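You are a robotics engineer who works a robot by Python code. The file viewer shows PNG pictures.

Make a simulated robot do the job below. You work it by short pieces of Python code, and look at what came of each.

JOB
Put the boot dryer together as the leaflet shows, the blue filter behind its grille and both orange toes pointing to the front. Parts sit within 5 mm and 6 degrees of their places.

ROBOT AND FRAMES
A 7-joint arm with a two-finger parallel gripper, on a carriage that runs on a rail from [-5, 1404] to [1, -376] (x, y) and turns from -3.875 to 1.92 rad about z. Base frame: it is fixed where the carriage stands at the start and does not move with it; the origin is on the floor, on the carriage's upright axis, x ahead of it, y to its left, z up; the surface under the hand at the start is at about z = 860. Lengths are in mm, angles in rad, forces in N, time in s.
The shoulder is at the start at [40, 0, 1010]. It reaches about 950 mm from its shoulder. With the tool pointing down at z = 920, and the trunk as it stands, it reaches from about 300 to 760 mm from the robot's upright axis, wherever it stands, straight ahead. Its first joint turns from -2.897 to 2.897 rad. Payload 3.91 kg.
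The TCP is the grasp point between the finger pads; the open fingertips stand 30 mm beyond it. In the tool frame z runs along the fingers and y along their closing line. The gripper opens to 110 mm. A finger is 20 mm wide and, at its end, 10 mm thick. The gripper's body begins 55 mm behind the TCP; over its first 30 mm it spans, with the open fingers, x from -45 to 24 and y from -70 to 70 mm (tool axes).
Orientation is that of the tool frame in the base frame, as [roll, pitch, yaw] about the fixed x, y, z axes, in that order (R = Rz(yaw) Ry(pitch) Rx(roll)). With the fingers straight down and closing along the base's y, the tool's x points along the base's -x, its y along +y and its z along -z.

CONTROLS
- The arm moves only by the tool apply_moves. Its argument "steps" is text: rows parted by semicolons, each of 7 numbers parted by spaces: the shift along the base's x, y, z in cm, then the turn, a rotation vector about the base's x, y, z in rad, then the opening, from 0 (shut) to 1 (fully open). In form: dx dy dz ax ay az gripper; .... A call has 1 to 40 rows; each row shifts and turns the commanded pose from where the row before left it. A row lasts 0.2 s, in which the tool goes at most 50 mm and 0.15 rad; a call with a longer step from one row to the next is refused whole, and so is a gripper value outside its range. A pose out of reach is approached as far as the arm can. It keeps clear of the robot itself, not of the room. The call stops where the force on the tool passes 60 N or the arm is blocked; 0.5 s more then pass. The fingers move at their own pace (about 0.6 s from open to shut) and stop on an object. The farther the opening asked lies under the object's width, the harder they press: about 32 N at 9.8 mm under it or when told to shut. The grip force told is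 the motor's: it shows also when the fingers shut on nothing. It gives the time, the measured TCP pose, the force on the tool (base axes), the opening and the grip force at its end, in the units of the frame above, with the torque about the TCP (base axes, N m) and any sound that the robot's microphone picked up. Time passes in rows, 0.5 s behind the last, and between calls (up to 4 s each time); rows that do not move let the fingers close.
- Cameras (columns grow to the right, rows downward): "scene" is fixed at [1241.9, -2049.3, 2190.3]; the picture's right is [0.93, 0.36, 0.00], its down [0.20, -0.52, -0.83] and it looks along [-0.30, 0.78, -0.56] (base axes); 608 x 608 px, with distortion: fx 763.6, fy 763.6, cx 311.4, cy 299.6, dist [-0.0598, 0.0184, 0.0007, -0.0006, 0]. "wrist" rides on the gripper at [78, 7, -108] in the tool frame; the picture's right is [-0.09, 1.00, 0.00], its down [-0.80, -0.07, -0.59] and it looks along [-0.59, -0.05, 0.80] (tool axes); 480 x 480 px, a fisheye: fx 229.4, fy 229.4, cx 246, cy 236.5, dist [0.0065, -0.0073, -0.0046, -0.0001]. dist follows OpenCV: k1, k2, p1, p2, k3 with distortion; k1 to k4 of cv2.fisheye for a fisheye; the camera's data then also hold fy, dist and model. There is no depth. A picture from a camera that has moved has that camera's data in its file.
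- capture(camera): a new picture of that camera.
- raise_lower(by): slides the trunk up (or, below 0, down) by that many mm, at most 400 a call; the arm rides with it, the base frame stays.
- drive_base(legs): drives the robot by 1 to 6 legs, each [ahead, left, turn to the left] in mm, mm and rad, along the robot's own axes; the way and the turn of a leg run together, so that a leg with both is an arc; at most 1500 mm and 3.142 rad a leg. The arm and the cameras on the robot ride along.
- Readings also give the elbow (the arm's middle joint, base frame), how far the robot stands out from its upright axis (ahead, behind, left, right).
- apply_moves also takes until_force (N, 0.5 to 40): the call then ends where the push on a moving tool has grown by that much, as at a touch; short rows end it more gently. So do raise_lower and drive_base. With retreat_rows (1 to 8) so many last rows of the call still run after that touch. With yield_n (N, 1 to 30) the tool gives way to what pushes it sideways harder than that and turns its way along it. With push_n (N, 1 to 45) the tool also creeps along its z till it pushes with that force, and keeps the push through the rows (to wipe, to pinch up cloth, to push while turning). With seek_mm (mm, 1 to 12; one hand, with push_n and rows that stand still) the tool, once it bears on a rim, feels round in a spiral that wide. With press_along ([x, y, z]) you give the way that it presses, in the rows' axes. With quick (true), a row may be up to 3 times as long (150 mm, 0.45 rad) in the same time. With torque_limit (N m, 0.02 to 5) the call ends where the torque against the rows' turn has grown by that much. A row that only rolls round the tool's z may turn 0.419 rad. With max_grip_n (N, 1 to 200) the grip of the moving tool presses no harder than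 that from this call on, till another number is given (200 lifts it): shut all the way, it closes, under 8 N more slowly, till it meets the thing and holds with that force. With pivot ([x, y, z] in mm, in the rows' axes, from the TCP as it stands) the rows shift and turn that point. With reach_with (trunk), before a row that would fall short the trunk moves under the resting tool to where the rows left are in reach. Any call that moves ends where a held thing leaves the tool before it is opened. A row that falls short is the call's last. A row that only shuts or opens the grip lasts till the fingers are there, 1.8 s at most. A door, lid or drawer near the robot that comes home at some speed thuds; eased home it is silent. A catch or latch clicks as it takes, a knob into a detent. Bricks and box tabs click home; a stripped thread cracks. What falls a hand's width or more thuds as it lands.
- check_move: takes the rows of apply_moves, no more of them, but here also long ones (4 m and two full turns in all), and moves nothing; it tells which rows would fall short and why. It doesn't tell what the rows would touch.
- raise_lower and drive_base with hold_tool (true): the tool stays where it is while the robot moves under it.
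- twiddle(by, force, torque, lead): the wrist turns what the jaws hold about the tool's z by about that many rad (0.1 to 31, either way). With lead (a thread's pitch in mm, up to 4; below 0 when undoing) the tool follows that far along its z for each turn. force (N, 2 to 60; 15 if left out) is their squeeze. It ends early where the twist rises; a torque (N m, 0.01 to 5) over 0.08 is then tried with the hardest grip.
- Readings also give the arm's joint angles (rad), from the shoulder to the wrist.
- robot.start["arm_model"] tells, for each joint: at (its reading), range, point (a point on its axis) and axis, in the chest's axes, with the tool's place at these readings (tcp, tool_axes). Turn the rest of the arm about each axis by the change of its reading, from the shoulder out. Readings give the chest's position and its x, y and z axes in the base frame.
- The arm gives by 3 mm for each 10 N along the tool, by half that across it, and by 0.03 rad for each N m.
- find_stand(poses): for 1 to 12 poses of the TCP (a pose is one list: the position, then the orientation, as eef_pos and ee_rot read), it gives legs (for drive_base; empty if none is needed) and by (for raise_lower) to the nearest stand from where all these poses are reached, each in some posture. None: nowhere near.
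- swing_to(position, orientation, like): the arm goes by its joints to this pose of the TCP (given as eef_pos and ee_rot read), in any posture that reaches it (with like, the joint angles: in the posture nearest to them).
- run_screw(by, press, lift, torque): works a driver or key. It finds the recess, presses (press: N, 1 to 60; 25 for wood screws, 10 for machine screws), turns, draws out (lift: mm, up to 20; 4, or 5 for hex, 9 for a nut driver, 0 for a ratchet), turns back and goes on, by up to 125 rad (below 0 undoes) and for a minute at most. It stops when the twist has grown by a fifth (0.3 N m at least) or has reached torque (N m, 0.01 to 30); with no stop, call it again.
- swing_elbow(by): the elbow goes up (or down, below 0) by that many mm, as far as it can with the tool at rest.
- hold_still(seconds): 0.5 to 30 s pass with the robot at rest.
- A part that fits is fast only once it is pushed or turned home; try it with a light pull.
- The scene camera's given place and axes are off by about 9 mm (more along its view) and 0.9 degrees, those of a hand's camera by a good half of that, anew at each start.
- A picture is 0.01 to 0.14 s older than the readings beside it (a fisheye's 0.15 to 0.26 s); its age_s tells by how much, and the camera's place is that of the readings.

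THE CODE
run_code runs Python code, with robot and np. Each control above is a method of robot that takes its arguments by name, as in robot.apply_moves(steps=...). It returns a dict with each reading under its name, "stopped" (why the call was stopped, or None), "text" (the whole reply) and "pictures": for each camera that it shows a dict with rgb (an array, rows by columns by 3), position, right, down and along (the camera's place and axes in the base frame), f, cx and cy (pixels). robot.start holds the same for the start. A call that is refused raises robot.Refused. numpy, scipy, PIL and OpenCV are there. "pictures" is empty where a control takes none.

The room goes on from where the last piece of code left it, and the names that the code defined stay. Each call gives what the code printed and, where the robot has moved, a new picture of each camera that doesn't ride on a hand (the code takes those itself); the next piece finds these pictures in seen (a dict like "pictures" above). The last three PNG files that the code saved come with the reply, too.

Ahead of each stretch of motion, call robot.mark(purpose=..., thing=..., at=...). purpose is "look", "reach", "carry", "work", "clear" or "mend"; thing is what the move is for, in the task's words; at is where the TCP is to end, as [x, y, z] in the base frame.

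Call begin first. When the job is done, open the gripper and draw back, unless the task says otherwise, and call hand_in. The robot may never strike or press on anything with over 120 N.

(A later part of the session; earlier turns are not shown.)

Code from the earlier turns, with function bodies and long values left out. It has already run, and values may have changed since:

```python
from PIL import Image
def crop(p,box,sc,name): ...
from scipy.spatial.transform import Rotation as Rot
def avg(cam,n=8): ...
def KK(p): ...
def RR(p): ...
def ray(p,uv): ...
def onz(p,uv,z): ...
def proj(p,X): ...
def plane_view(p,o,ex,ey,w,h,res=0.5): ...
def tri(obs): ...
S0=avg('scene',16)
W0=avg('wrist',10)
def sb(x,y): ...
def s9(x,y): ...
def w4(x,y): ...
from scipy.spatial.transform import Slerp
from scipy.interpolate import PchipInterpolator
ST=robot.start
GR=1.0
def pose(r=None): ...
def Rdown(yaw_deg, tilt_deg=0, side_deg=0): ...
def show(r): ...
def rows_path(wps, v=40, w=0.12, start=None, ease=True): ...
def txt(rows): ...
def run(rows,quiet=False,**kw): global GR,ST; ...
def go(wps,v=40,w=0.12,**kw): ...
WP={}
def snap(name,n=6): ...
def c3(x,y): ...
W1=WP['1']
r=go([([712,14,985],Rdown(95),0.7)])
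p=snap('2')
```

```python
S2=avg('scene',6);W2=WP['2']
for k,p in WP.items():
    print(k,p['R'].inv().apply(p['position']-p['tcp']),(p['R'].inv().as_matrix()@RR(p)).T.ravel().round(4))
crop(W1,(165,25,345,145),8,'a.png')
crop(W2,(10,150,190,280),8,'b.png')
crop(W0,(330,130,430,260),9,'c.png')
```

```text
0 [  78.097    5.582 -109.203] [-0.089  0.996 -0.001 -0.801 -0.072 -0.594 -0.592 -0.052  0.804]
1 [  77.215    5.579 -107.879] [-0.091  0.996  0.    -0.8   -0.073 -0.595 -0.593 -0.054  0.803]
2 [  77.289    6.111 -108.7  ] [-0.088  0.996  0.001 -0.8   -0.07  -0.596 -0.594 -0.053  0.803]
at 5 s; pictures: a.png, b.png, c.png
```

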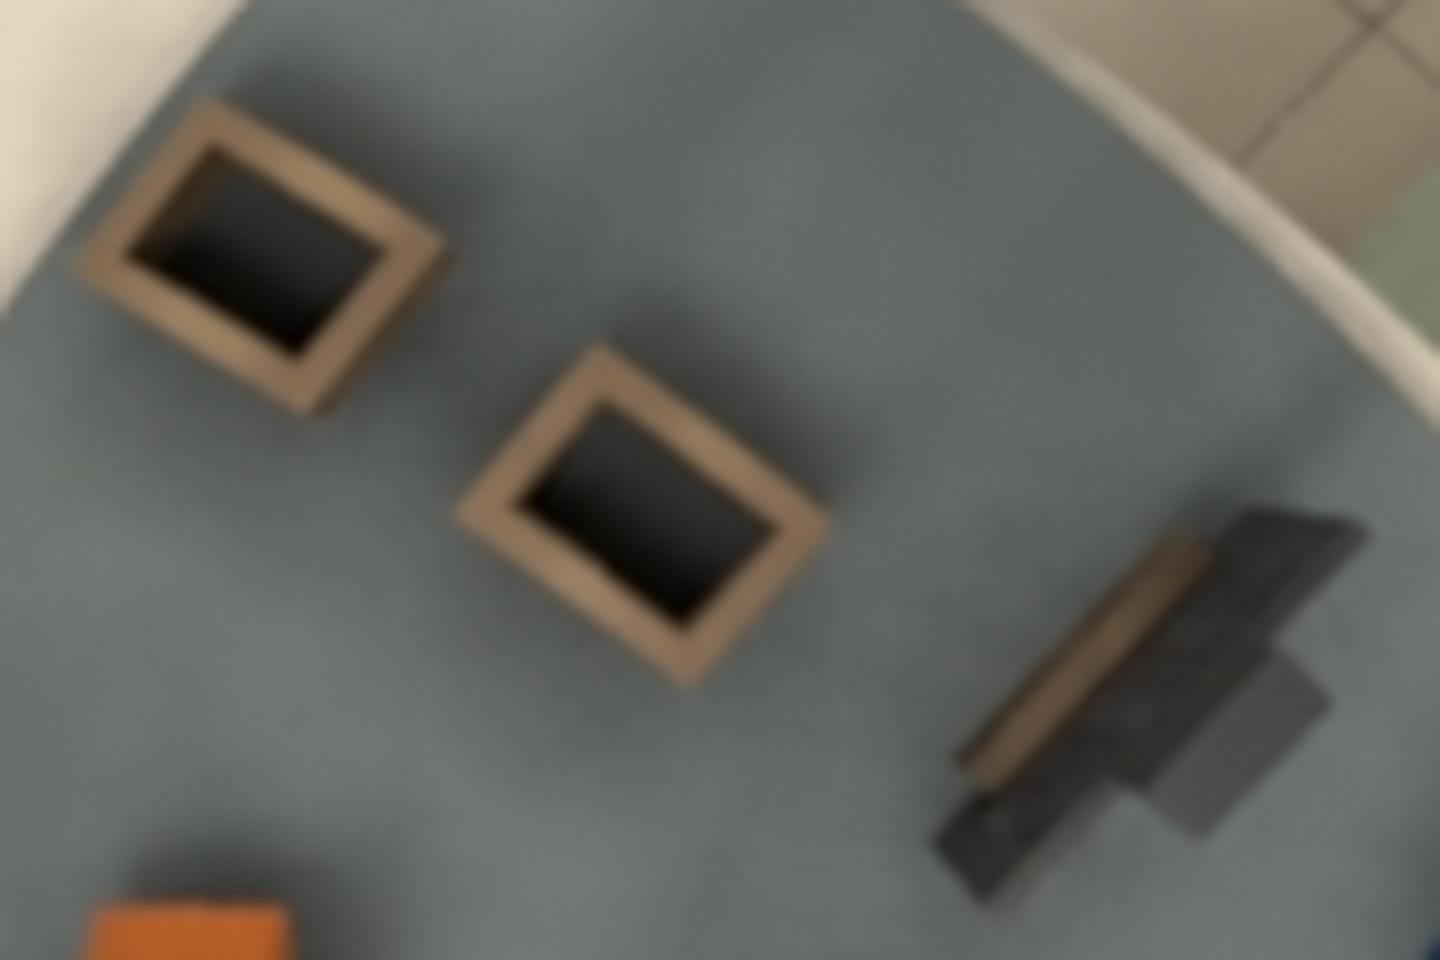

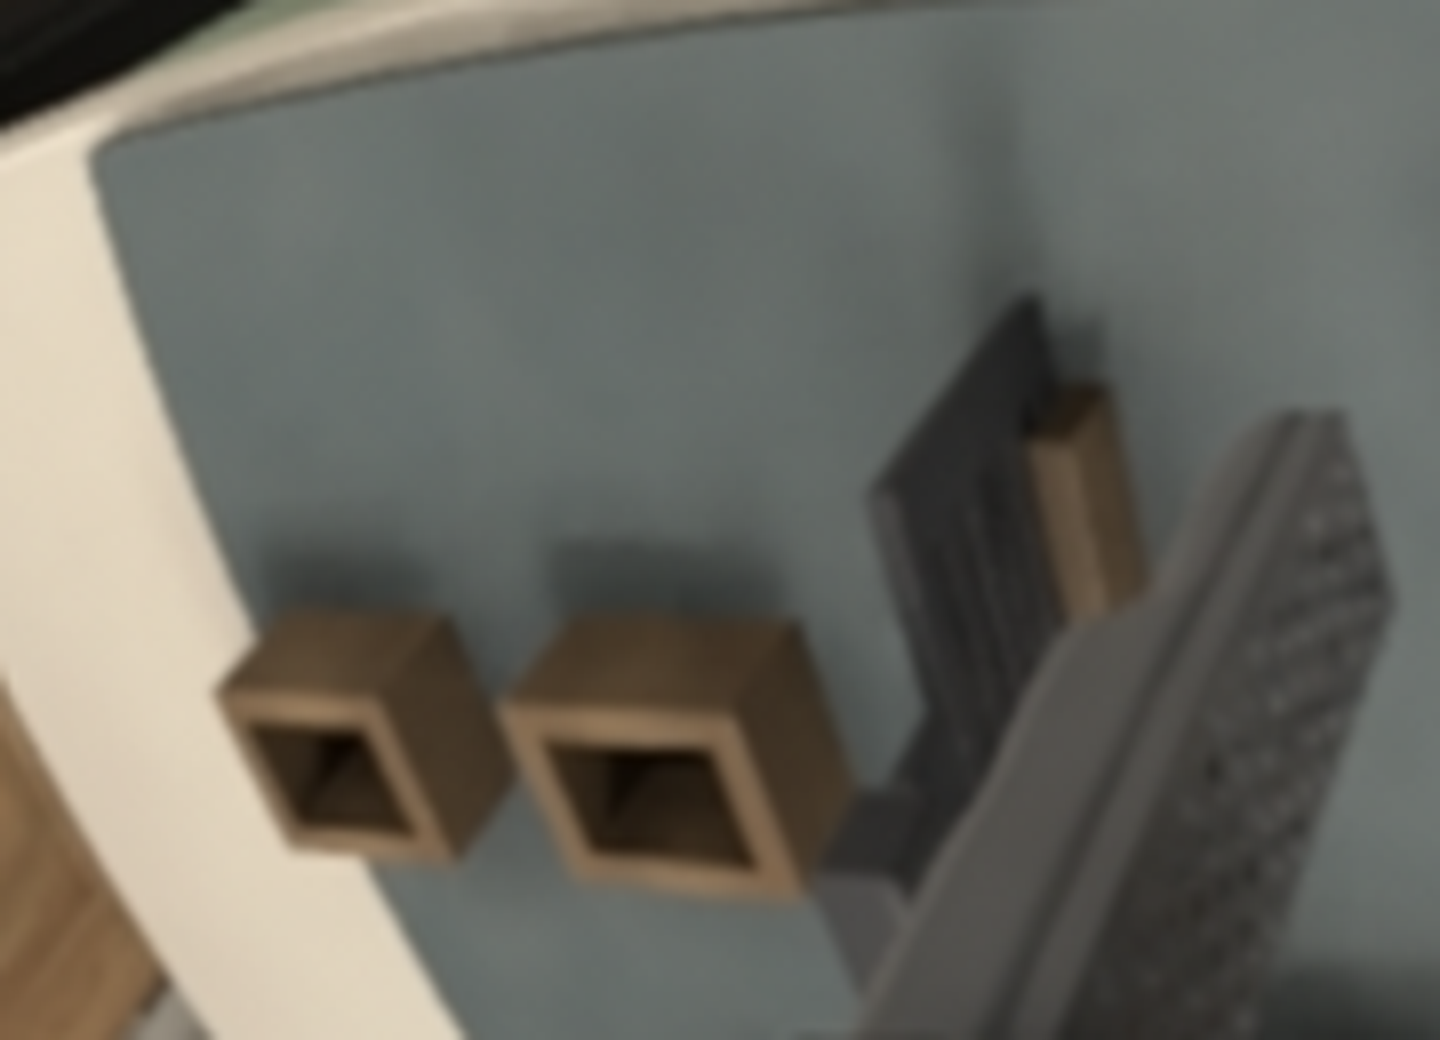

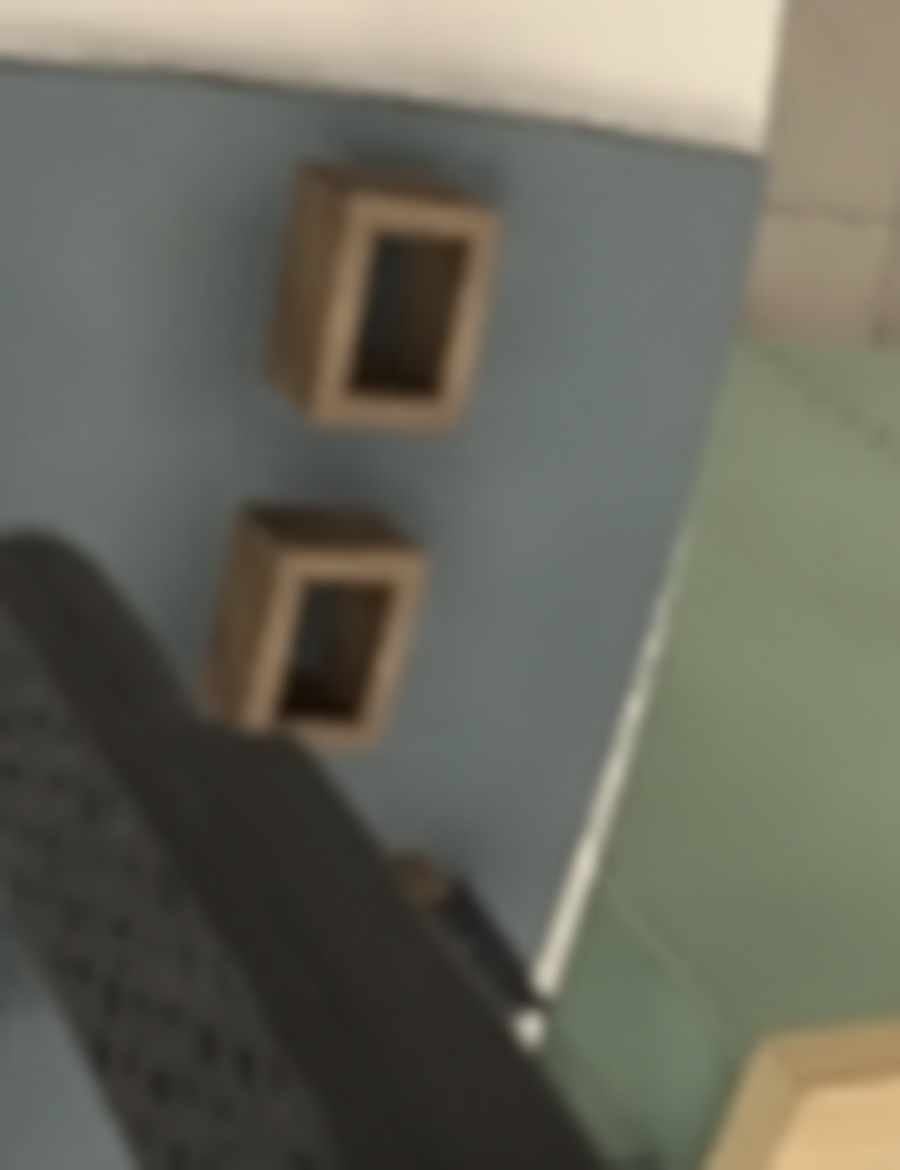

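```python
from scipy.optimize import least_squares
def cc(x0,y0,s): return lambda x,y:(x0+x/s-0.5,y0+y/s-0.5)
a1=cc(165,25,8);a2=cc(10,150,8);a0=cc(330,130,9);b2=cc(140,60,6)
OBS={
'h1a':{'1':a1(207,95),'2':a2(215,693),'0':a0(505,208),'S':s9(283,134)},   # -x +y
'h1b':{'1':a1(450,240),'2':a2(383,697),'0':a0(462,432),'S':s9(405,152)},  # +x +y
'h1c':{'1':a1(308,420),'2':a2(452,864),'0':a0(308,424),'S':s9(364,197)},  # +x -y
'h1d':{'1':a1(70,266),'2':a2(291,848),'0':a0(350,192),'S':s9(238,178)},
'h2a':{'1':a1(598,340),'2':a2(500,706),'0':a0(431,551),'S':s9(484,180)},
'h2b':{'1':a1(838,523),'2':a2(733,714),'0':a0(381,752),'S':s9(610,200)},
'h2c':{'1':a1(690,691),'2':a2(804,903),'S':s9(568,248)},
'h2d':{'1':a1(452,515),'2':a2(575,882),'0':a0(279,548),'S':s9(440,226)},
'matA':{'0':w4(483,79),'1':c3(285,626)},
'matB':{'0':a0(768,160),'2':a2(87,155),'S':s9(340,64)},
'matC':{'1':c3(1187,430),'2':b2(928,547),'S':s9(1260,265)},
'fBL':{'1':c3(1046,452),'2':b2(472,1038),'S':s9(997,262)},
'fFL':{'1':c3(1094,383),'2':b2(419,812),'S':s9(1026,200)},
'fFR':{'1':c3(1175,461),'2':b2(866,756),'S':s9(1213,226)},
'fBR':{'1':c3(1134,519),'2':b2(879,987),'S':s9(1192,287)},
't1a':{'1':c3(788,503),'0':w4(1037,488),'S':s9(676,338)},
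't1b':{'1':c3(851,555),'0':w4(1020,560),'S':s9(792,365)},
't2a':{'1':c3(901,594),'0':w4(1013,594),'S':s9(890,380)},
't2b':{'1':c3(955,643),'S':s9(1005,408)},
'bFL':{'0':w4(155,440),'S':sb(82,695)},
'bBL':{'0':w4(62,538),'S':sb(103,866)},
'leaf':{'0':w4(390,294),'S':(100+922/6-.5,245+598/6-.5)},
}
FING=[(76.1,[b2(228,850),b2(267,990),b2(975,790),b2(970,940)]),(110.1,[c3(471,614),c3(493,680),c3(976,571),c3(968,643)])]
CP0=np.mean([p['R'].inv().apply(p['position']-p['tcp']) for p in WP.values()],0)
CR0=Rot.concatenate([p['R'].inv()*Rot.from_matrix(RR(p)) for p in WP.values()]).mean()
def mkcam(p,pos,R):
    q=dict(p);M=R.as_matrix();q['position']=pos;q['right'],q['down'],q['along']=M[:,0],M[:,1],M[:,2];return q
def corr(p,c):
    R=Rot.from_matrix(RR(p));return mkcam(p,p['position']+R.apply(c[:3]),R*Rot.from_rotvec(c[3:6]))
def toolcam(c,p=None): return corr(mkcam(p or W0,CP0,CR0),c)
def BA(OBS,verbose=True):
    names=list(OBS);views=sorted({v for o in OBS.values() for v in o if v!='S'})
    X0=[tri([(S0 if v=='S' else WP[v],uv) for v,uv in OBS[n].items()])[0] for n in names]
    nv=len(views)
    def res(x,rep=False):
        cw,cs,f=x[:6],x[6:12],x[12:15];pv=x[15:15+6*nv].reshape(-1,6);X=x[15+6*nv:].reshape(-1,3)
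        C={v:corr(corr(WP[v],cw),pv[i]) for i,v in enumerate(views)};C['S']=corr(S0,cs)
        o=[]
        for n,Xi in zip(names,X):
            e={v:proj(C[v],Xi)[0]-uv for v,uv in OBS[n].items()}
            o+=[a/0.4 for a in e.values()]
            if rep: print(n,Xi.round(1),{v:a.round(1).tolist() for v,a in e.items()})
        T=toolcam(cw)
        for w,uv in FING:
            h=w/2+f[2];e=proj(T,[[f[0],-h,f[1]],[-f[0],-h,f[1]],[f[0],h,f[1]],[-f[0],h,f[1]]])-np.array(uv);o.append(e.ravel()/0.7)
            if rep: print(e.ravel())
        zz=X[[names.index(k) for k in ('matA','matB','matC')],2];o.append((zz-zz.mean())/0.3)
        zz=X[:8,2];o.append((zz-zz.mean())/0.3)
        zz=X[[names.index(k) for k in ('fBL','fFL','fFR','fBR')],2];o.append((zz-zz.mean())/0.3)
        o+=[cw[:3]/5,cw[3:]/0.009,cs[:3]/12,cs[3:]/0.016,(f-[8,30,0])/[3,1,1],(pv/[.6,.6,.6,.002,.002,.002]).ravel()]
        return np.concatenate(o)
    x0=np.r_[np.zeros(12),8,30,0,np.zeros(6*nv),np.ravel(X0)]
    s=least_squares(res,x0,loss='soft_l1',f_scale=2,x_scale='jac')
    if verbose: res(s.x,True)
    sd=np.sqrt(np.diag(np.linalg.inv(s.jac.T@s.jac)))
    print('cw',s.x[:3],np.degrees(s.x[3:6]),sd[:3],np.degrees(sd[3:6]));print('cs',s.x[6:9],np.degrees(s.x[9:12]),'f',s.x[12:15]);print(s.x[15:15+6*nv].reshape(-1,6), s.cost)
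    return s.x[:6],s.x[6:12],dict(zip(names,s.x[15+6*nv:].reshape(-1,3)))
CW,CS,PT=BA(OBS)
```

```text
h1a [414.  -46.9 894.6] {'1': [-0.3, 0.3], '2': [-0.5, -0.5], '0': [-0.4, 0.8], 'S': [-0.2, -0.6]}
h1b [464.3 -49.2 894.6] {'1': [-0.1, 0.1], '2': [-0.6, -0.2], '0': [-0.4, 0.2], 'S': [0.3, 0.4]}
h1c [462.  -87.3 894.7] {'1': [-0.1, -0.6], '2': [0.7, 0.4], '0': [0.5, -0.0], 'S': [-0.0, 0.9]}
h1d [411.5 -84.4 894.5] {'1': [-0.2, 0.5], '2': [-0.4, -0.1], '0': [0.4, 0.4], 'S': [-0.2, -0.1]}
h2a [494.3 -51.2 894.6] {'1': [-0.3, 0.1], '2': [-0.2, -0.4], '0': [-0.4, 0.7], 'S': [-0.1, -0.8]}
h2b [544.5 -53.8 894.8] {'1': [-0.0, -0.3], '2': [0.2, -0.1], '0': [-0.4, -0.1], 'S': [0.1, 0.1]}
h2c [542.  -92.3 894.8] {'1': [-0.1, -0.5], '2': [0.4, 0.0], 'S': [0.0, 0.5]}
h2d [491.9 -89.6 894.6] {'1': [-0.3, -0.1], '2': [0.4, 0.0], '0': [0.4, 0.3], 'S': [-0.1, -0.2]}
matA [ 379.7 -401.6  867.3] {'0': [-0.2, -0.2], '1': [0.5, -0.2]}
matB [402.1  49.5 867.2] {'0': [-0.3, -0.3], '2': [-0.2, 0.0], 'S': [0.9, -0.1]}
matC [765.6  30.1 867.1] {'1': [0.6, 0.1], '2': [-0.2, 0.1], 'S': [0.1, -0.1]}
fBL [689.1 -47.1 896.3] {'1': [-0.2, -0.3], '2': [0.1, 0.1], 'S': [0.5, 0.0]}
fFL [684.   -3.6 896.3] {'1': [-0.2, 0.2], '2': [0.1, -0.3], 'S': [-0.4, -0.0]}
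fFR [752.3   4.5 896.1] {'1': [0.4, -0.2], '2': [0.0, 0.3], 'S': [-0.1, -0.2]}
fBR [757.9 -37.4 896.2] {'1': [-0.2, 0.2], '2': [-0.1, -0.1], 'S': [0.4, -0.3]}
t1a [ 602.  -148.2  905.2] {'1': [-0.0, 0.2], '0': [0.2, -0.2], 'S': [0.1, 0.1]}
t1b [ 644.4 -151.8  905.9] {'1': [0.3, 0.9], '0': [0.4, -2.8], 'S': [-0.2, -0.0]}
t2a [ 678.4 -152.   906.5] {'1': [0.3, 0.2], '0': [0.2, -0.1], 'S': [-0.6, 0.3]}
t2b [ 721.8 -155.3  907.6] {'1': [0.1, 0.0], 'S': [-0.2, 0.1]}
bFL [ 509.  -591.5  932.1] {'0': [0.0, 0.0], 'S': [-0.0, 0.0]}
bBL [ 567.  -696.2  931.7] {'0': [-0.2, -0.2], 'S': [0.2, -0.0]}
leaf [ 481.9 -471.7  860.6] {'0': [0.1, 0.1], 'S': [-0.2, 0.0]}
[ 1.049  0.241  0.81   0.114 -0.709 -0.295 -0.92  -0.813]
[-0.433  0.042 -0.477  0.489  0.723 -0.102  0.974  0.028]
cw [ 3.26  -0.851  3.52 ] [-0.105  0.612  0.267] [0.464 0.856 2.606] [0.214 0.134 0.138]
cs [-5.884  9.263  1.739] [0.155 0.696 0.29 ] f [ 9.538 29.824  3.228]
[[ 0.388  0.283  0.456 -0.001 -0.     0.002]
 [-2.196  1.128 -0.257 -0.003  0.001 -0.007]
 [ 0.072 -1.237 -0.03   0.003 -0.002  0.004]] 79.70908759742463
at 5 s; pictures: none, as the robot has not moved
```

```python
from scipy.ndimage import map_coordinates
from PIL import ImageDraw
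def cam(n): return corr(WP[n],CW)
def find_edges(p,A,B,n=10,rng=3,lo=0.12,hi=0.88,thr=3):
    img=(np.array(p['rgb'],float))
    t=np.linspace(lo,hi,n);X=A+(B-A)*t[:,None];u=proj(p,X);u2=proj(p,X+(B-A)*1e-3);d=u2-u;d/=np.linalg.norm(d,axis=1,keepdims=True);nr=np.c_[-d[:,1],d[:,0]]
    s=np.arange(-rng-1,rng+1.01,0.1);out=[]
    for i in range(n):
        x0,y0=int(u[i,0])-12,int(u[i,1])-12
        if x0<0 or y0<0 or x0+25>img.shape[1] or y0+25>img.shape[0]: continue
        sub=img[y0:y0+25,x0:x0+25]
        pr=np.mean([[map_coordinates(sub[...,c],[u[i,1]-y0+s*nr[i,1]+k*d[i,1],u[i,0]-x0+s*nr[i,0]+k*d[i,0]],order=3,mode='nearest') for c in range(3)] for k in (-1,0,1)],0)
        g=np.linalg.norm(pr[:,10:]-pr[:,:-10],axis=0);ss=s[5:-5]
        pk=[j for j in range(1,len(g)-1) if g[j]>=g[j-1] and g[j]>g[j+1] and g[j]>thr and abs(ss[j])<=rng]
        if not pk: continue
        j=max(pk,key=lambda j:g[j]*np.exp(-0.5*(ss[j]/rng*1.2)**2))
        out.append((t[i],u[i]+ss[j]*nr[i],nr[i]))
    return out
def edgefit(model,x0,sig,rngs=(3,2,1.5),n=10,thr=3,verbose=True):
    # model(x) -> list of (cam,A,B)
    x=np.array(x0,float);x0=x.copy();sig=np.array(sig,float)
    for rng in rngs:
        E=[find_edges(p,np.array(A,float),np.array(B,float),n,rng,thr=thr) for p,A,B in model(x)]
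        def res(y,per=False):
            o=[]
            for (p,A,B),e in zip(model(y),E):
                if not e: o.append(np.zeros(0));continue
                t=np.array([a[0] for a in e]);u=proj(p,np.array(A)+(np.array(B)-np.array(A))*t[:,None])
                o.append(((u-np.array([a[1] for a in e]))*np.array([a[2] for a in e])).sum(1))
            if per: return o
            return np.r_[np.concatenate(o)/0.4,(y-x0)/sig]
        s=least_squares(res,x,loss='soft_l1',f_scale=1.5,x_scale=sig);x=s.x
    sd=np.sqrt(np.diag(np.linalg.pinv(s.jac.T@s.jac)))
    if verbose:
        print('x',x.round(2));print('sd',sd.round(2));print('res',[(len(a),round(float(a.mean()),2)) if len(a) else None for a in res(x,True)])
    return x
def overlay(p,edges,box,sc,name,gamma=1.0):
    a=(255*(np.array(p['rgb'],float)/255)**gamma).astype(np.uint8)
    im=Image.fromarray(a).crop(box);im=im.resize((int(im.width*sc),int(im.height*sc)),Image.LANCZOS);d=ImageDraw.Draw(im)
    for e in edges:
        A,B=np.array(e[-2],float),np.array(e[-1],float)
        u=(proj(p,A+(B-A)*np.linspace(0,1,12)[:,None])+0.5-box[:2])*sc
        d.line([tuple(q) for q in u],fill=(255,0,0),width=1)
    im.save(name)
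def frame(x,y,z,yaw):
    R=Rot.from_euler('z',np.radians(yaw));return lambda *v:np.array([x,y,z])+R.apply(v)
def mfil(x):
    F=frame(x[0],x[1],x[2],x[3]);w,d,h,tw,tl=x[4]/2,x[5],x[6],x[7]/2,x[8];c2=cam('2');c1=cam('1')
    return [(c2,F(-w,0,0),F(-tw,0,0)),(c2,F(tw,0,0),F(w,0,0)),(c2,F(-w,-d,0),F(w,-d,0)),(c2,F(-w,0,0),F(-w,-d,0)),(c2,F(w,0,0),F(w,-d*.6,0)),
            (c2,F(-tw,tl,0),F(tw,tl,0)),(c2,F(-tw,tl,0),F(-tw,0,0)),(c2,F(tw,tl,0),F(tw,0,0)),(c2,F(-tw,tl,-h),F(tw,tl,-h))]
xf=edgefit(mfil,[718,0.5,896,7,69,43,30,14,14],[5,5,.01,5,5,5,5,3,3])
overlay(cam('2'),mfil(xf),(190,145,310,250),10,'a.png')
crop(S2,(340,190,420,300),10,'b.png')
crop(W0,(80,195,210,295),10,'c.png')
```

```text
x [717.81   0.54 896.     7.83  69.13  45.45  28.58  14.4   12.43]
sd [0.06 0.1  0.01 0.18 0.19 0.19 0.55 0.16 0.16]
res [(10, -0.01), (10, -0.07), (10, -0.0), (10, 0.08), (10, 0.18), (10, -0.0), (10, -0.07), (10, -0.07), (10, -0.0)]
at 5 s; pictures: a.png, b.png, c.png
```

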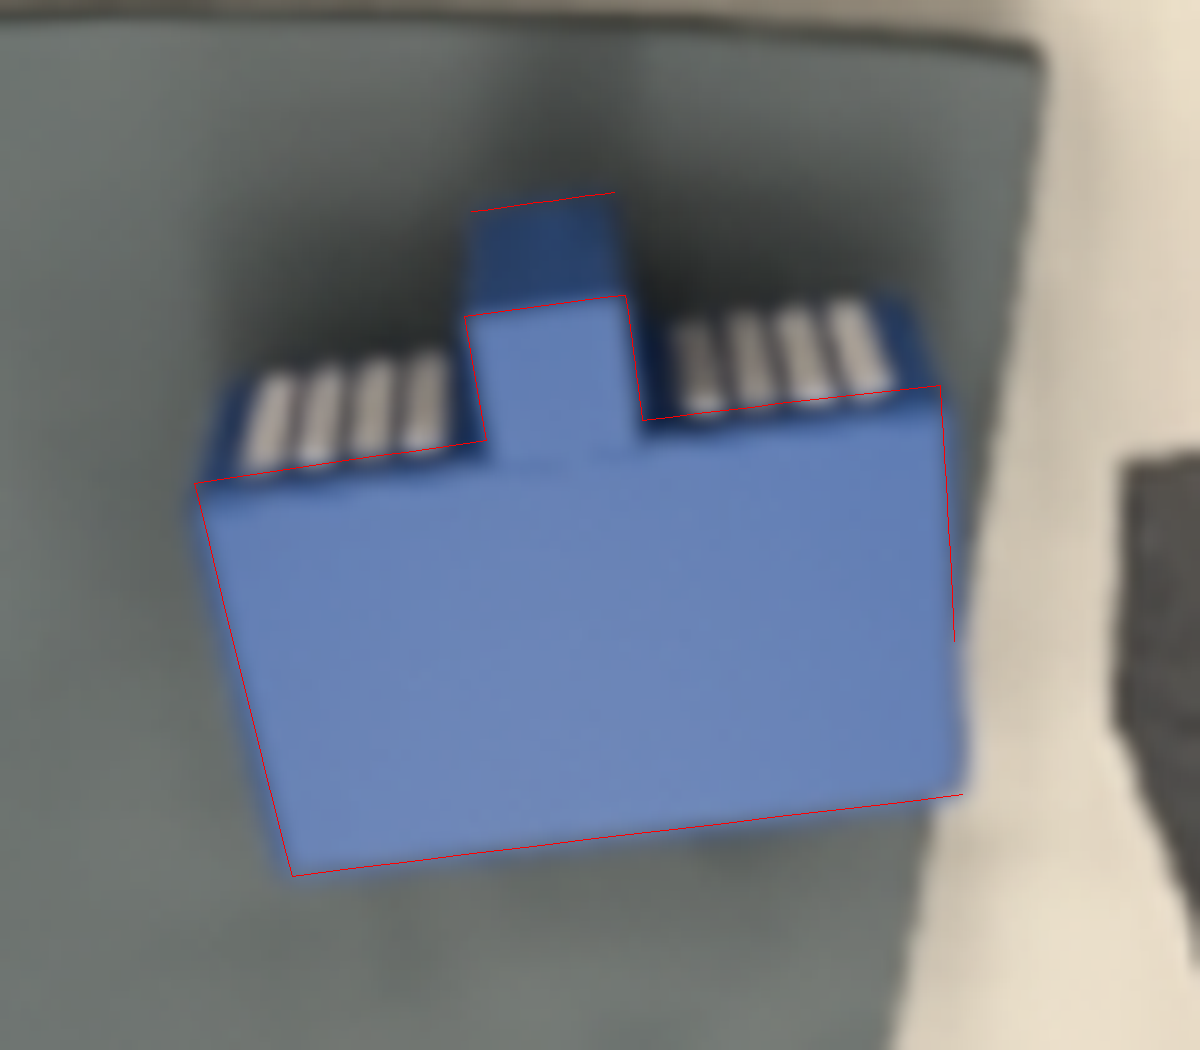

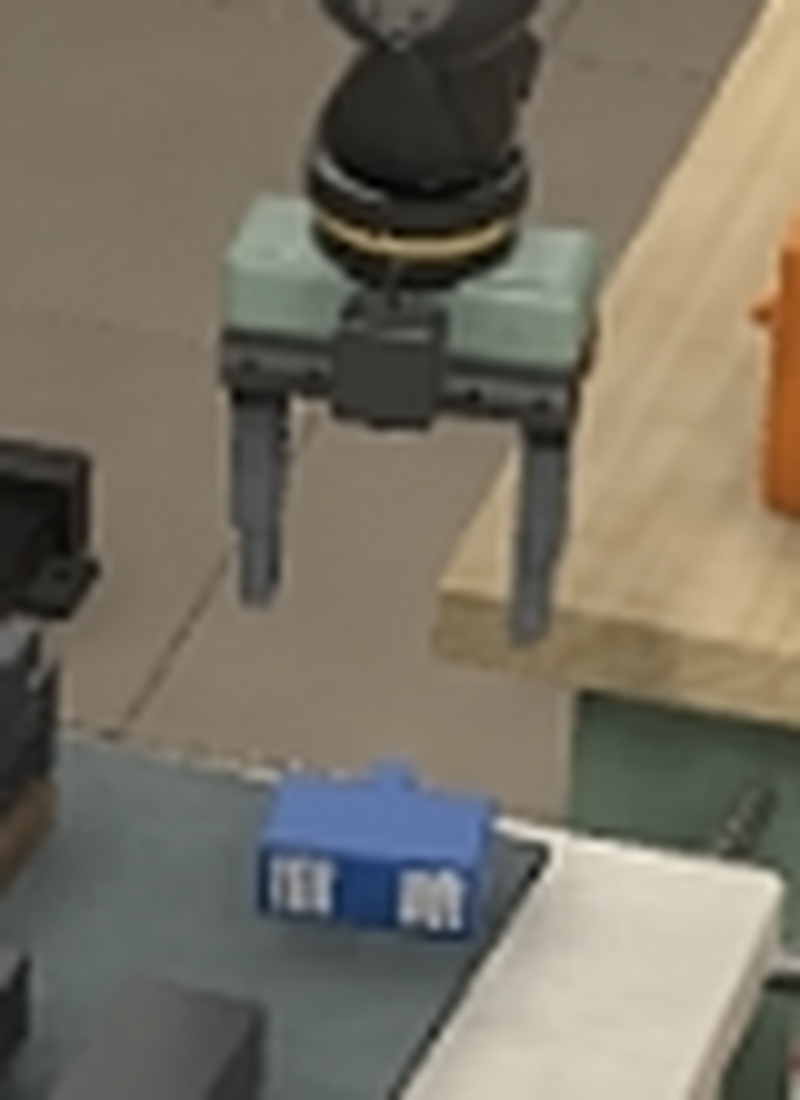

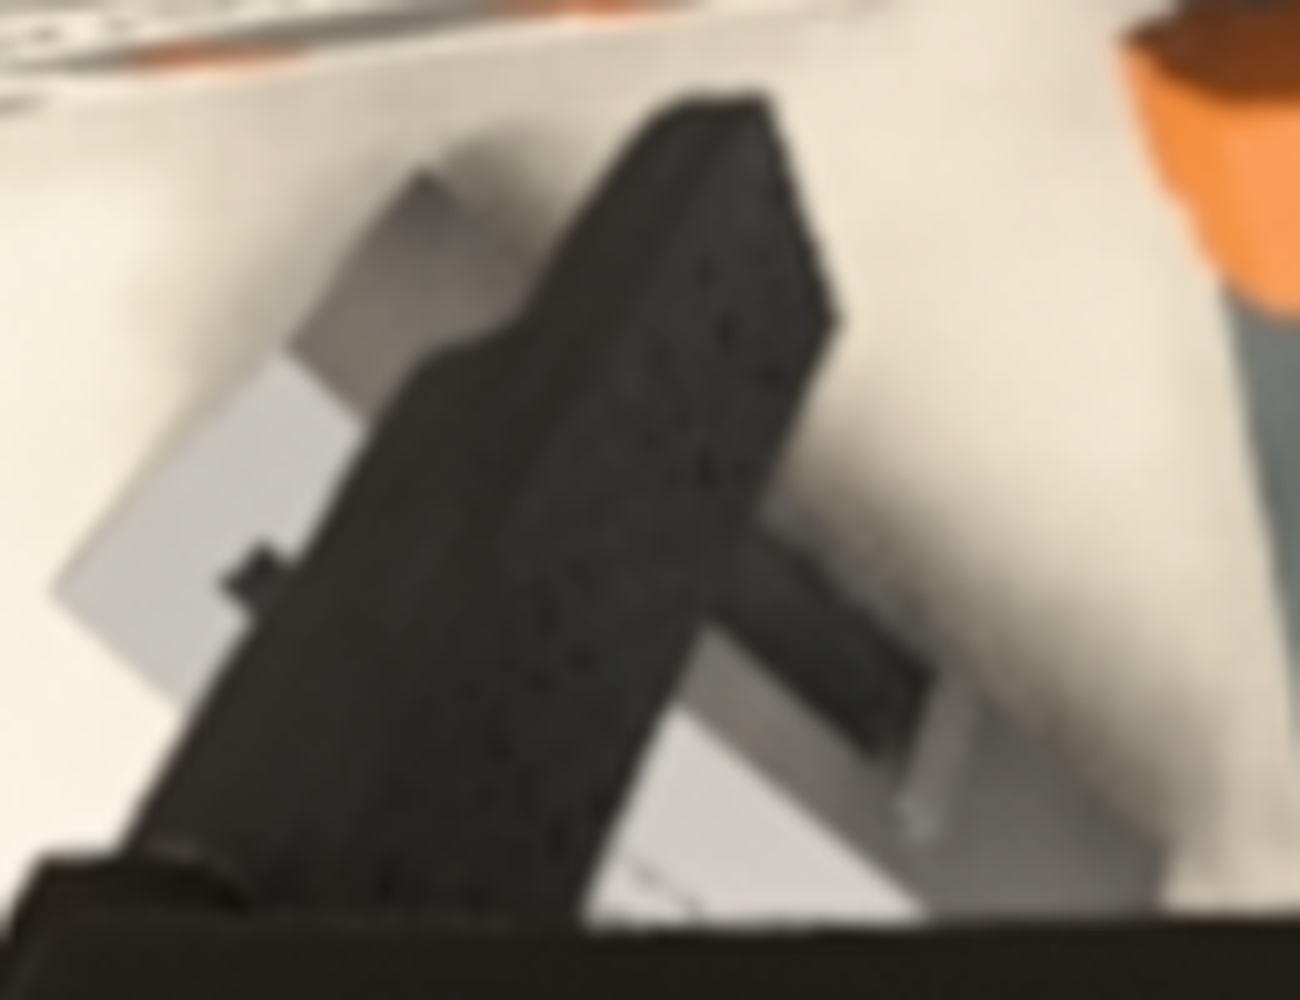

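```python
r=go([([716.2,12.3,935],Rdown(97.8),0.3)],v=25)
p=snap('3');c=cam('3')
Ff=frame(718.1,-1.5,896,7.8)
def boxe(F,x0,x1,y0,y1,z0,z1):
    P=[(x0,y0),(x1,y0),(x1,y1),(x0,y1)];E=[]
    for i in range(4):
        a,b=P[i],P[(i+1)%4];E+=[(F(*a,z1),F(*b,z1))]
        if z0!=z1: E+=[(F(*a,z0),F(*b,z0)),(F(*a,z0),F(*a,z1))]
    return E
def toolF(p): return lambda *v:p['tcp']+p['R'].apply(v)
def fing(p): 
    T=toolF(p);h=p['gw']/2;return boxe(T,-10,10,h,h+10,0,30)+boxe(T,-10,10,-h-10,-h,0,30)
overlay(c,boxe(Ff,-34.6,34.6,-43.5,0,-29,0)+boxe(Ff,-7.2,7.2,0,14.5,-29,0)+fing(p),(170,130,330,290),7,'a.png')
```

```text
{'stopped': None, 'time_s': 6.0, 'eef_pos': [712.0, 12.3, 936.8], 'ee_rot': [3.14, -0.004, 1.713], 'ft_force': [-0.2, 0.3, 0.5], 'ft_torque': [0.02, -0.02, 0.01], 'gripper_width': 33.3, 'finger_force': 0.0, 'joint angles': [-0.009, 0.887, 0.017, 1.009, -0.01, 1.244, 1.452], 'elbow': [360.0, 1.9, 1217.8]}
["joints allow a turn about the tool's z of: [1.745, -4.887]", 'trunk travel left (down, up): [-455.0, 135.0]', 'robot x, y, heading: [3.0, 2.3, 0.003]', 'chest position: [-0.4, 0.6, 1009.4]']
at 6 s; pictures: scene, a.png
```

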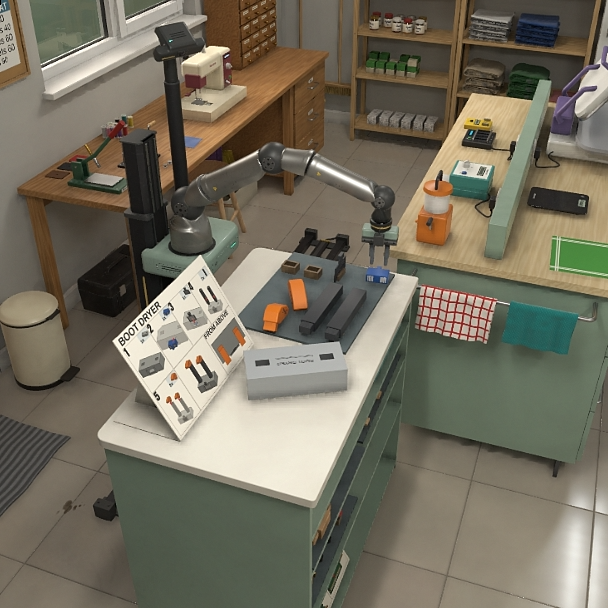

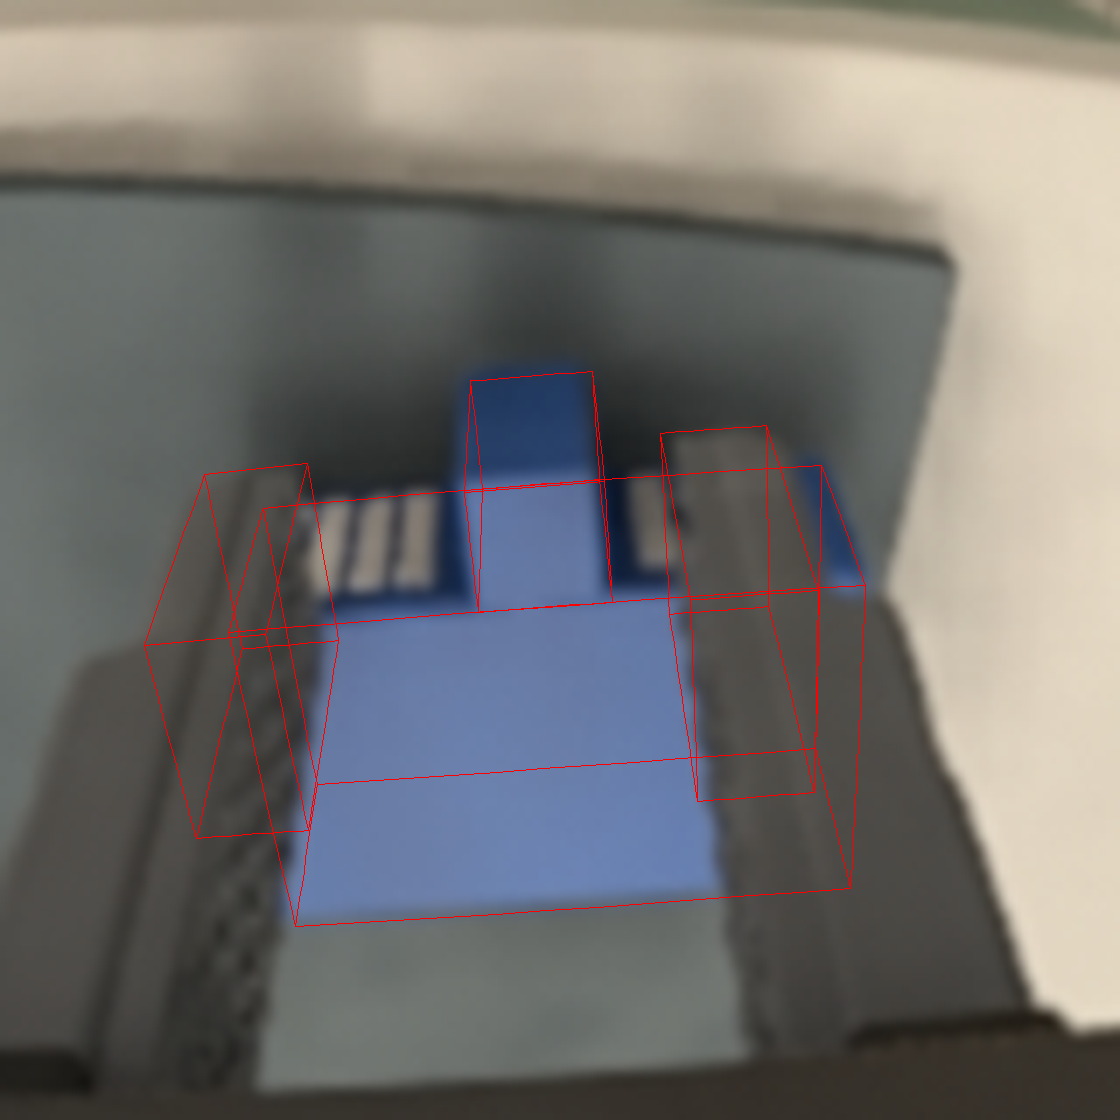

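```python
# reconstruct the commanded pose
p0,R0=pose(robot.start)
legs=[(np.array([560,-135,1110.]),Rdown(130),WP['0']),(np.array([712,14,985.]),Rdown(95),WP['1']),(np.array([716.2,12.3,935]),Rdown(97.8),WP['2'])]
for P,R,w in legs: p0=p0+P-w['tcp'];R0=R*w['R'].inv()*R0
CMD=(p0,R0);print(p0,R0.as_euler('xyz'))
def run(rows,quiet=False,**kw):
    global ST,GR,CMD
    rows=np.array(rows,float)
    r=robot.apply_moves(steps=txt(rows),**kw);ST=r;GR=float(rows[-1][6])
    p,R=CMD
    for q in rows: p=p+q[:3]*10;R=Rot.from_rotvec(q[3:6])*R
    CMD=(p,R)
    if not quiet: show(r)
    print('meas-cmd',(pose()[0]-p).round(1),np.degrees((pose()[1]*R.inv()).as_rotvec()).round(2))
    if r['stopped'] or 'push_n' in kw or 'yield_n' in kw: CMD=pose()
    return r
def go(wps,v=40,w=0.12,**kw): return run(rows_path(wps,v,w,start=CMD),**kw)
def hold(g,n=1): return [[0,0,0,0,0,0,g]]*n
r=go([([716,13.8,925],Rdown(97.8),0.3),([716,13.8,901],Rdown(97.8),0.3)],v=12,until_force=6)
p=snap('4');c=cam('4')
overlay(c,boxe(Ff,-34.6,34.6,-43.5,0,0,0)+boxe(Ff,-7.2,7.2,0,14.5,-29,0),(170,130,330,290),7,'a.png')
```

```text
[713.6  13.2 936.6] [ 3.142 -0.001  1.709]
{'stopped': None, 'time_s': 8.0, 'eef_pos': [716.7, 11.8, 902.3], 'ee_rot': [3.14, -0.003, 1.713], 'ft_force': [-0.1, 0.1, -0.2], 'ft_torque': [0.02, -0.03, 0.03], 'gripper_width': 33.3, 'finger_force': 0.0, 'joint angles': [0.005, 0.932, 0.045, 1.021, -0.037, 1.189, 1.464], 'elbow': [368.3, 0.8, 1203.1]}
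["joints allow a turn about the tool's z of: [1.745, -4.887]", 'trunk travel left (down, up): [-455.0, 135.0]', 'robot x, y, heading: [3.0, 2.3, 0.003]', 'chest position: [-0.4, 0.5, 1009.3]']
meas-cmd [ 0.7 -2.   1.3] [ 0.18 -0.07  0.35]
at 8 s; pictures: scene, a.png
```

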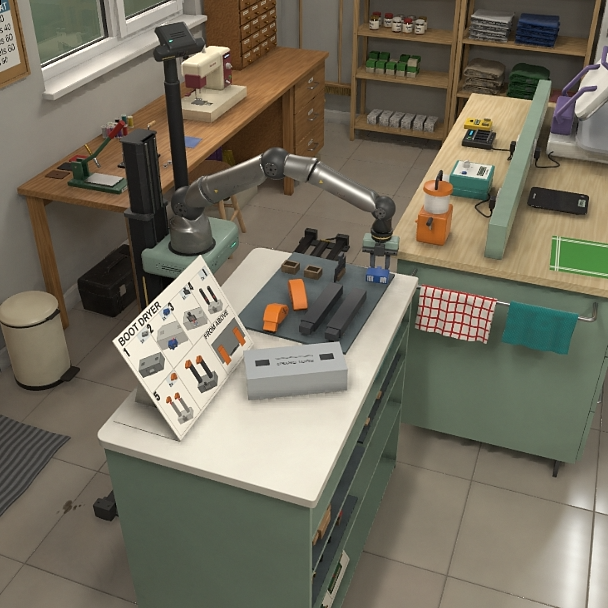

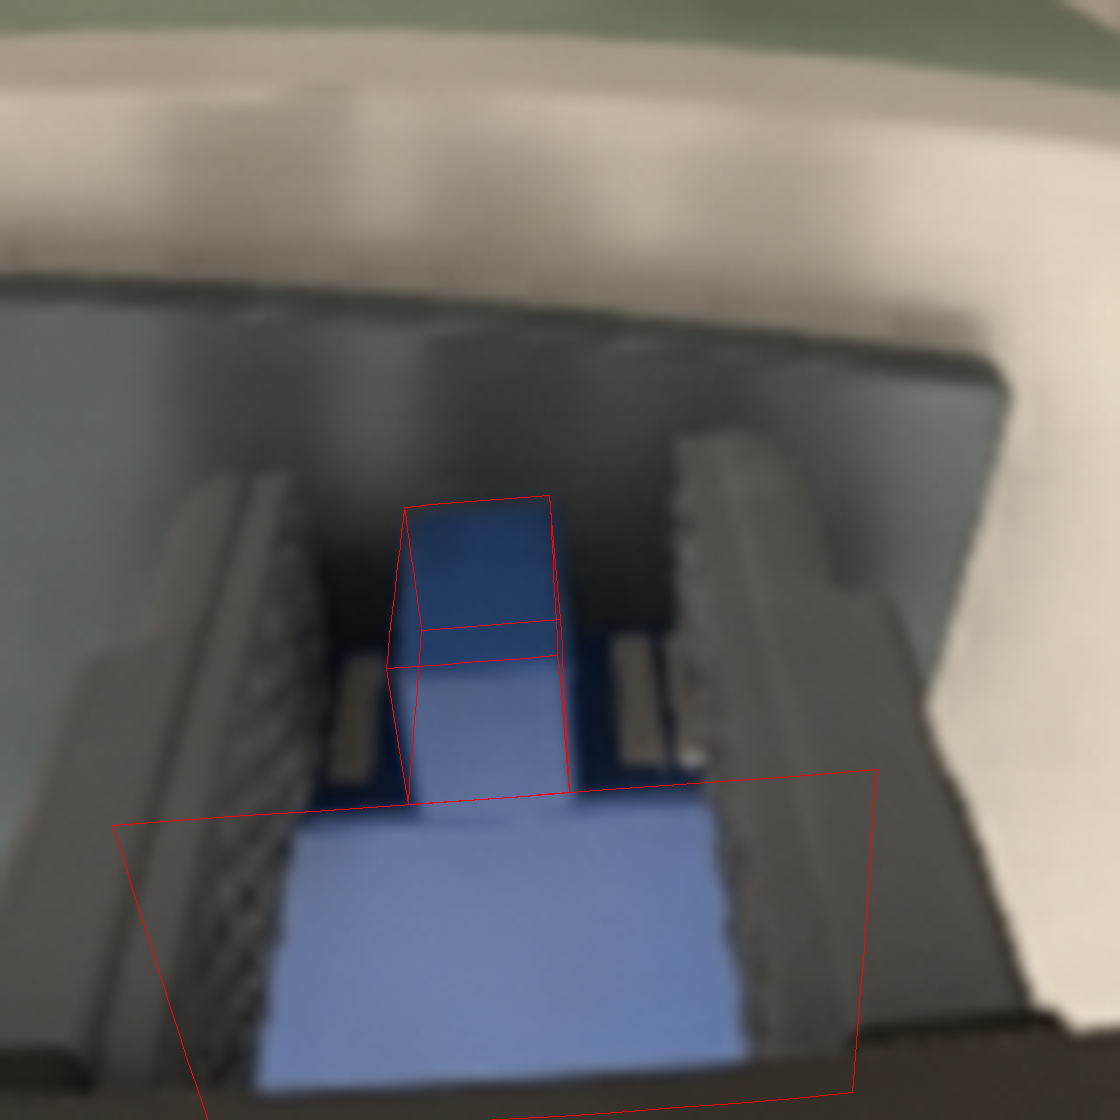

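```python
WP['4']['cmd']=CMD
p0,R0=pose(robot.start);WP['0']['cmd']=(p0,R0)
for i,(P,R,w) in enumerate(legs): p0=p0+P-w['tcp'];R0=R*w['R'].inv()*R0;WP[str(i+1)]['cmd']=(p0,R0)
def snap(name,n=6):
    p=avg('wrist',n);p['tcp']=pose()[0];p['R']=pose()[1];p['gw']=ST['gripper_width'];p['cmd']=CMD;p['st']=ST;WP[name]=p;return p
AM=robot.start['arm_model']
def fk(q,chest=None,axes=None,allpts=False):
    P=np.array(AM['tcp']);Rm=np.array(AM['tool_axes']).T;pts=np.array(AM['point'],float).copy()
    for j in range(6,-1,-1):
        Rj=Rot.from_rotvec(np.array(AM['axis'][j])/np.linalg.norm(AM['axis'][j])*(q[j]-AM['at'][j]));o=np.array(AM['point'][j])
        P=o+Rj.apply(P-o);Rm=Rj.as_matrix()@Rm;pts[j:]=o+Rj.apply(pts[j:]-o)
    A=np.array(axes if axes is not None else ST['chest axes']).T;c=np.array(chest if chest is not None else ST['chest position'])
    if allpts: return c+A@P,Rot.from_matrix(A@Rm),c+pts@A.T
    return c+A@P,Rot.from_matrix(A@Rm)
print(fk(ST['joint angles'])[0],fk([-0.009, 0.887, 0.017, 1.009, -0.01, 1.244, 1.452])[0],fk([-0.016, 0.853, 0.007, 0.942, -0.009, 1.34, 1.508])[0],fk([0.326, 0.391, 0.108, 1.37, -0.045, 1.388, 0.656])[0])
r=run(hold(0.0,2))
p=snap('5');c=cam('5')
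overlay(c,boxe(Ff,-34.6,34.6,-43.5,0,0,0)+boxe(Ff,-7.2,7.2,0,14.5,-29,0),(170,130,330,290),7,'a.png')
```

```text
[715.214  12.11  901.564] [711.441  12.791 935.87 ] [711.301  12.688 982.563] [ 561.618 -133.196 1111.098]
{'stopped': None, 'time_s': 8.8, 'eef_pos': [716.5, 11.9, 902.1], 'ee_rot': [3.14, -0.002, 1.701], 'ft_force': [0.2, -1.0, -0.1], 'ft_torque': [0.01, 0.0, 0.03], 'gripper_width': 12.7, 'finger_force': 32.4, 'joint angles': [0.005, 0.932, 0.042, 1.023, -0.035, 1.187, 1.473], 'elbow': [368.3, 0.8, 1203.1]}
['mean force: [-0.05, 0.02, 0.21]', "joints allow a turn about the tool's z of: [1.745, -4.887]", 'trunk travel left (down, up): [-455.0, 135.0]', 'robot x, y, heading: [3.0, 2.3, 0.003]', 'chest position: [-0.4, 0.5, 1009.3]']
meas-cmd [ 0.5 -1.9  1.1] [ 0.13 -0.08 -0.34]
at 9 s; pictures: scene, a.png
```

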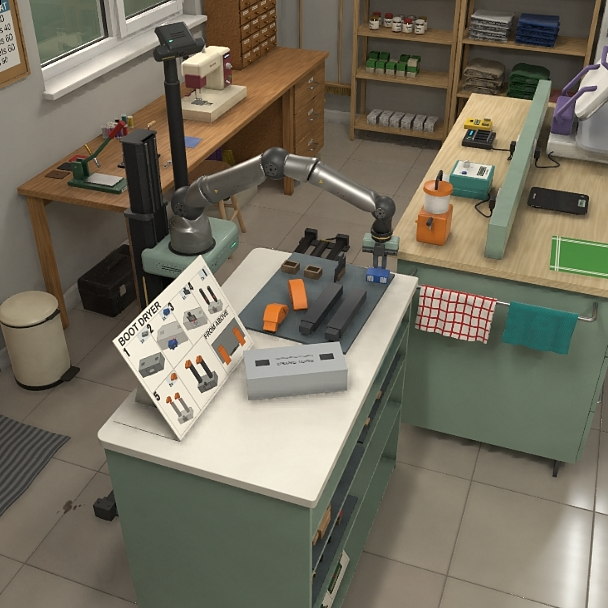

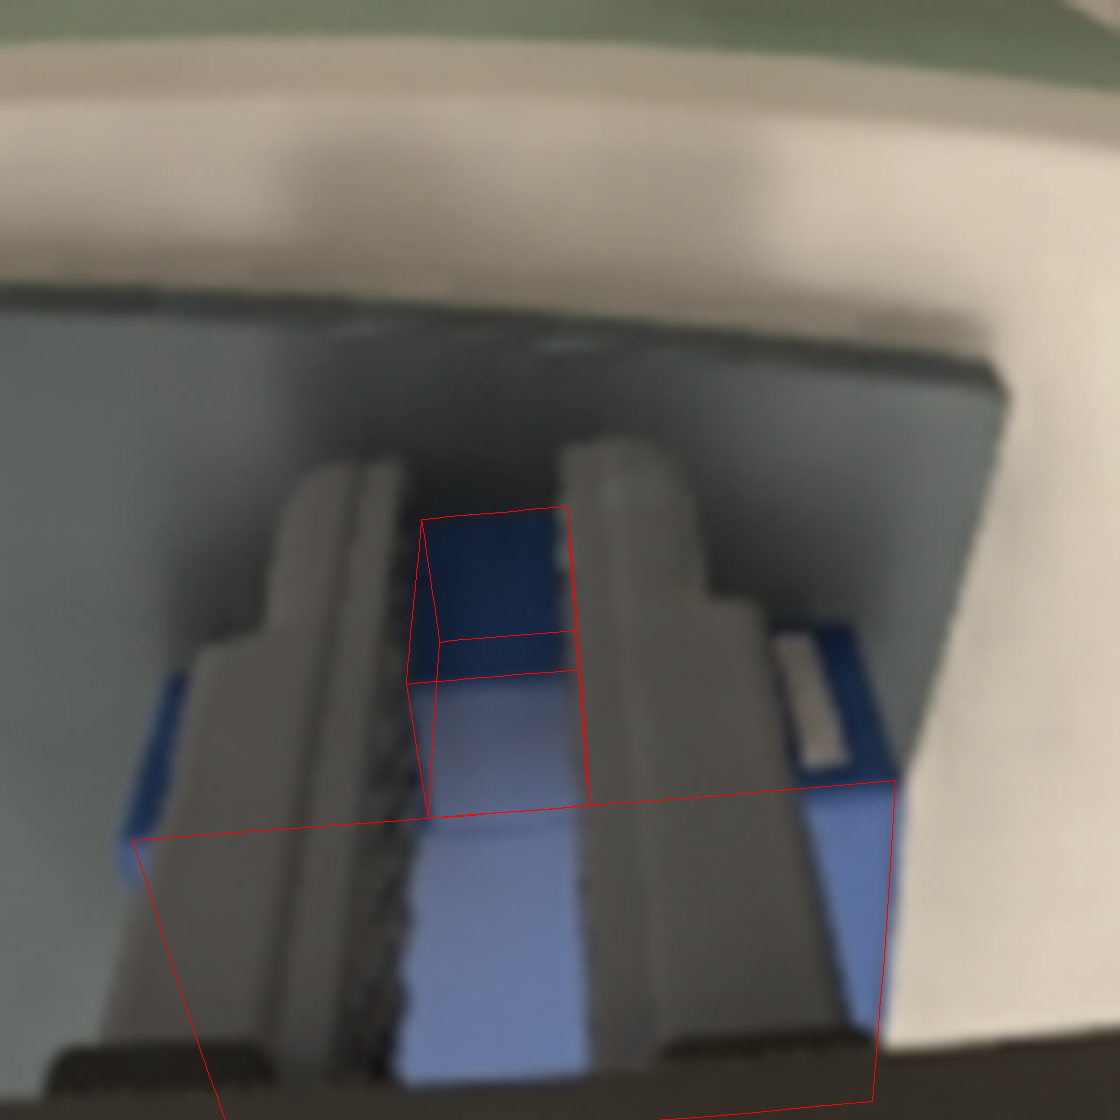

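```python
robot.mark(purpose='carry',thing='blue filter',at=[612,-512,910])
r=go([([716,13.8,925],Rdown(98.5),0),([712,8,1000],Rdown(120),0)],v=30)
p=snap('6');crop(p,(0,0,480,320),3,'a.png')
print(r['text'])
```

```text
{'stopped': None, 'time_s': 10.5, 'eef_pos': [712.0, 5.9, 1001.0], 'ee_rot': [-3.141, 0.0, 2.09], 'ft_force': [0.0, 0.4, -0.2], 'ft_torque': [0.02, 0.03, 0.04], 'gripper_width': 12.6, 'finger_force': 31.7, 'joint angles': [0.04, 0.853, 0.112, 0.897, -0.084, 1.396, 1.1], 'elbow': [350.6, -6.5, 1230.9]}
["joints allow a turn about the tool's z of: [2.094, -4.363]", 'trunk travel left (down, up): [-455.0, 135.0]', 'robot x, y, heading: [3.0, 2.3, 0.003]', 'chest position: [-0.3, 0.5, 1009.3]']
meas-cmd [ 0.  -2.1  1. ] [-0.02  0.03 -0.25]
time_s: 10.5
eef_pos: [712.0, 5.9, 1001.0]
ee_rot: [-3.141, 0.0, 2.09]
ft_force: [0.0, 0.4, -0.2]
ft_torque: [0.02, 0.03, 0.04]
gripper_width: 12.6
finger_force: 31.7
joint angles: [0.04, 0.853, 0.112, 0.897, -0.084, 1.396, 1.1]
elbow: [350.6, -6.5, 1230.9]
joints allow a turn about the tool's z of: [2.094, -4.363]
trunk travel left (down, up): [-455.0, 135.0]
robot x, y, heading: [3.0, 2.3, 0.003]
stands out: [772.0, 209.0, 1614.0, 587.0]
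chest position: [-0.3, 0.5, 1009.3]
chest axes: [[1.0, 0.0, -0.0001], [0.0, 1.0, 0.0], [0.0001, 0.0, 1.0]]
at 10 s; pictures: scene, a.png
```

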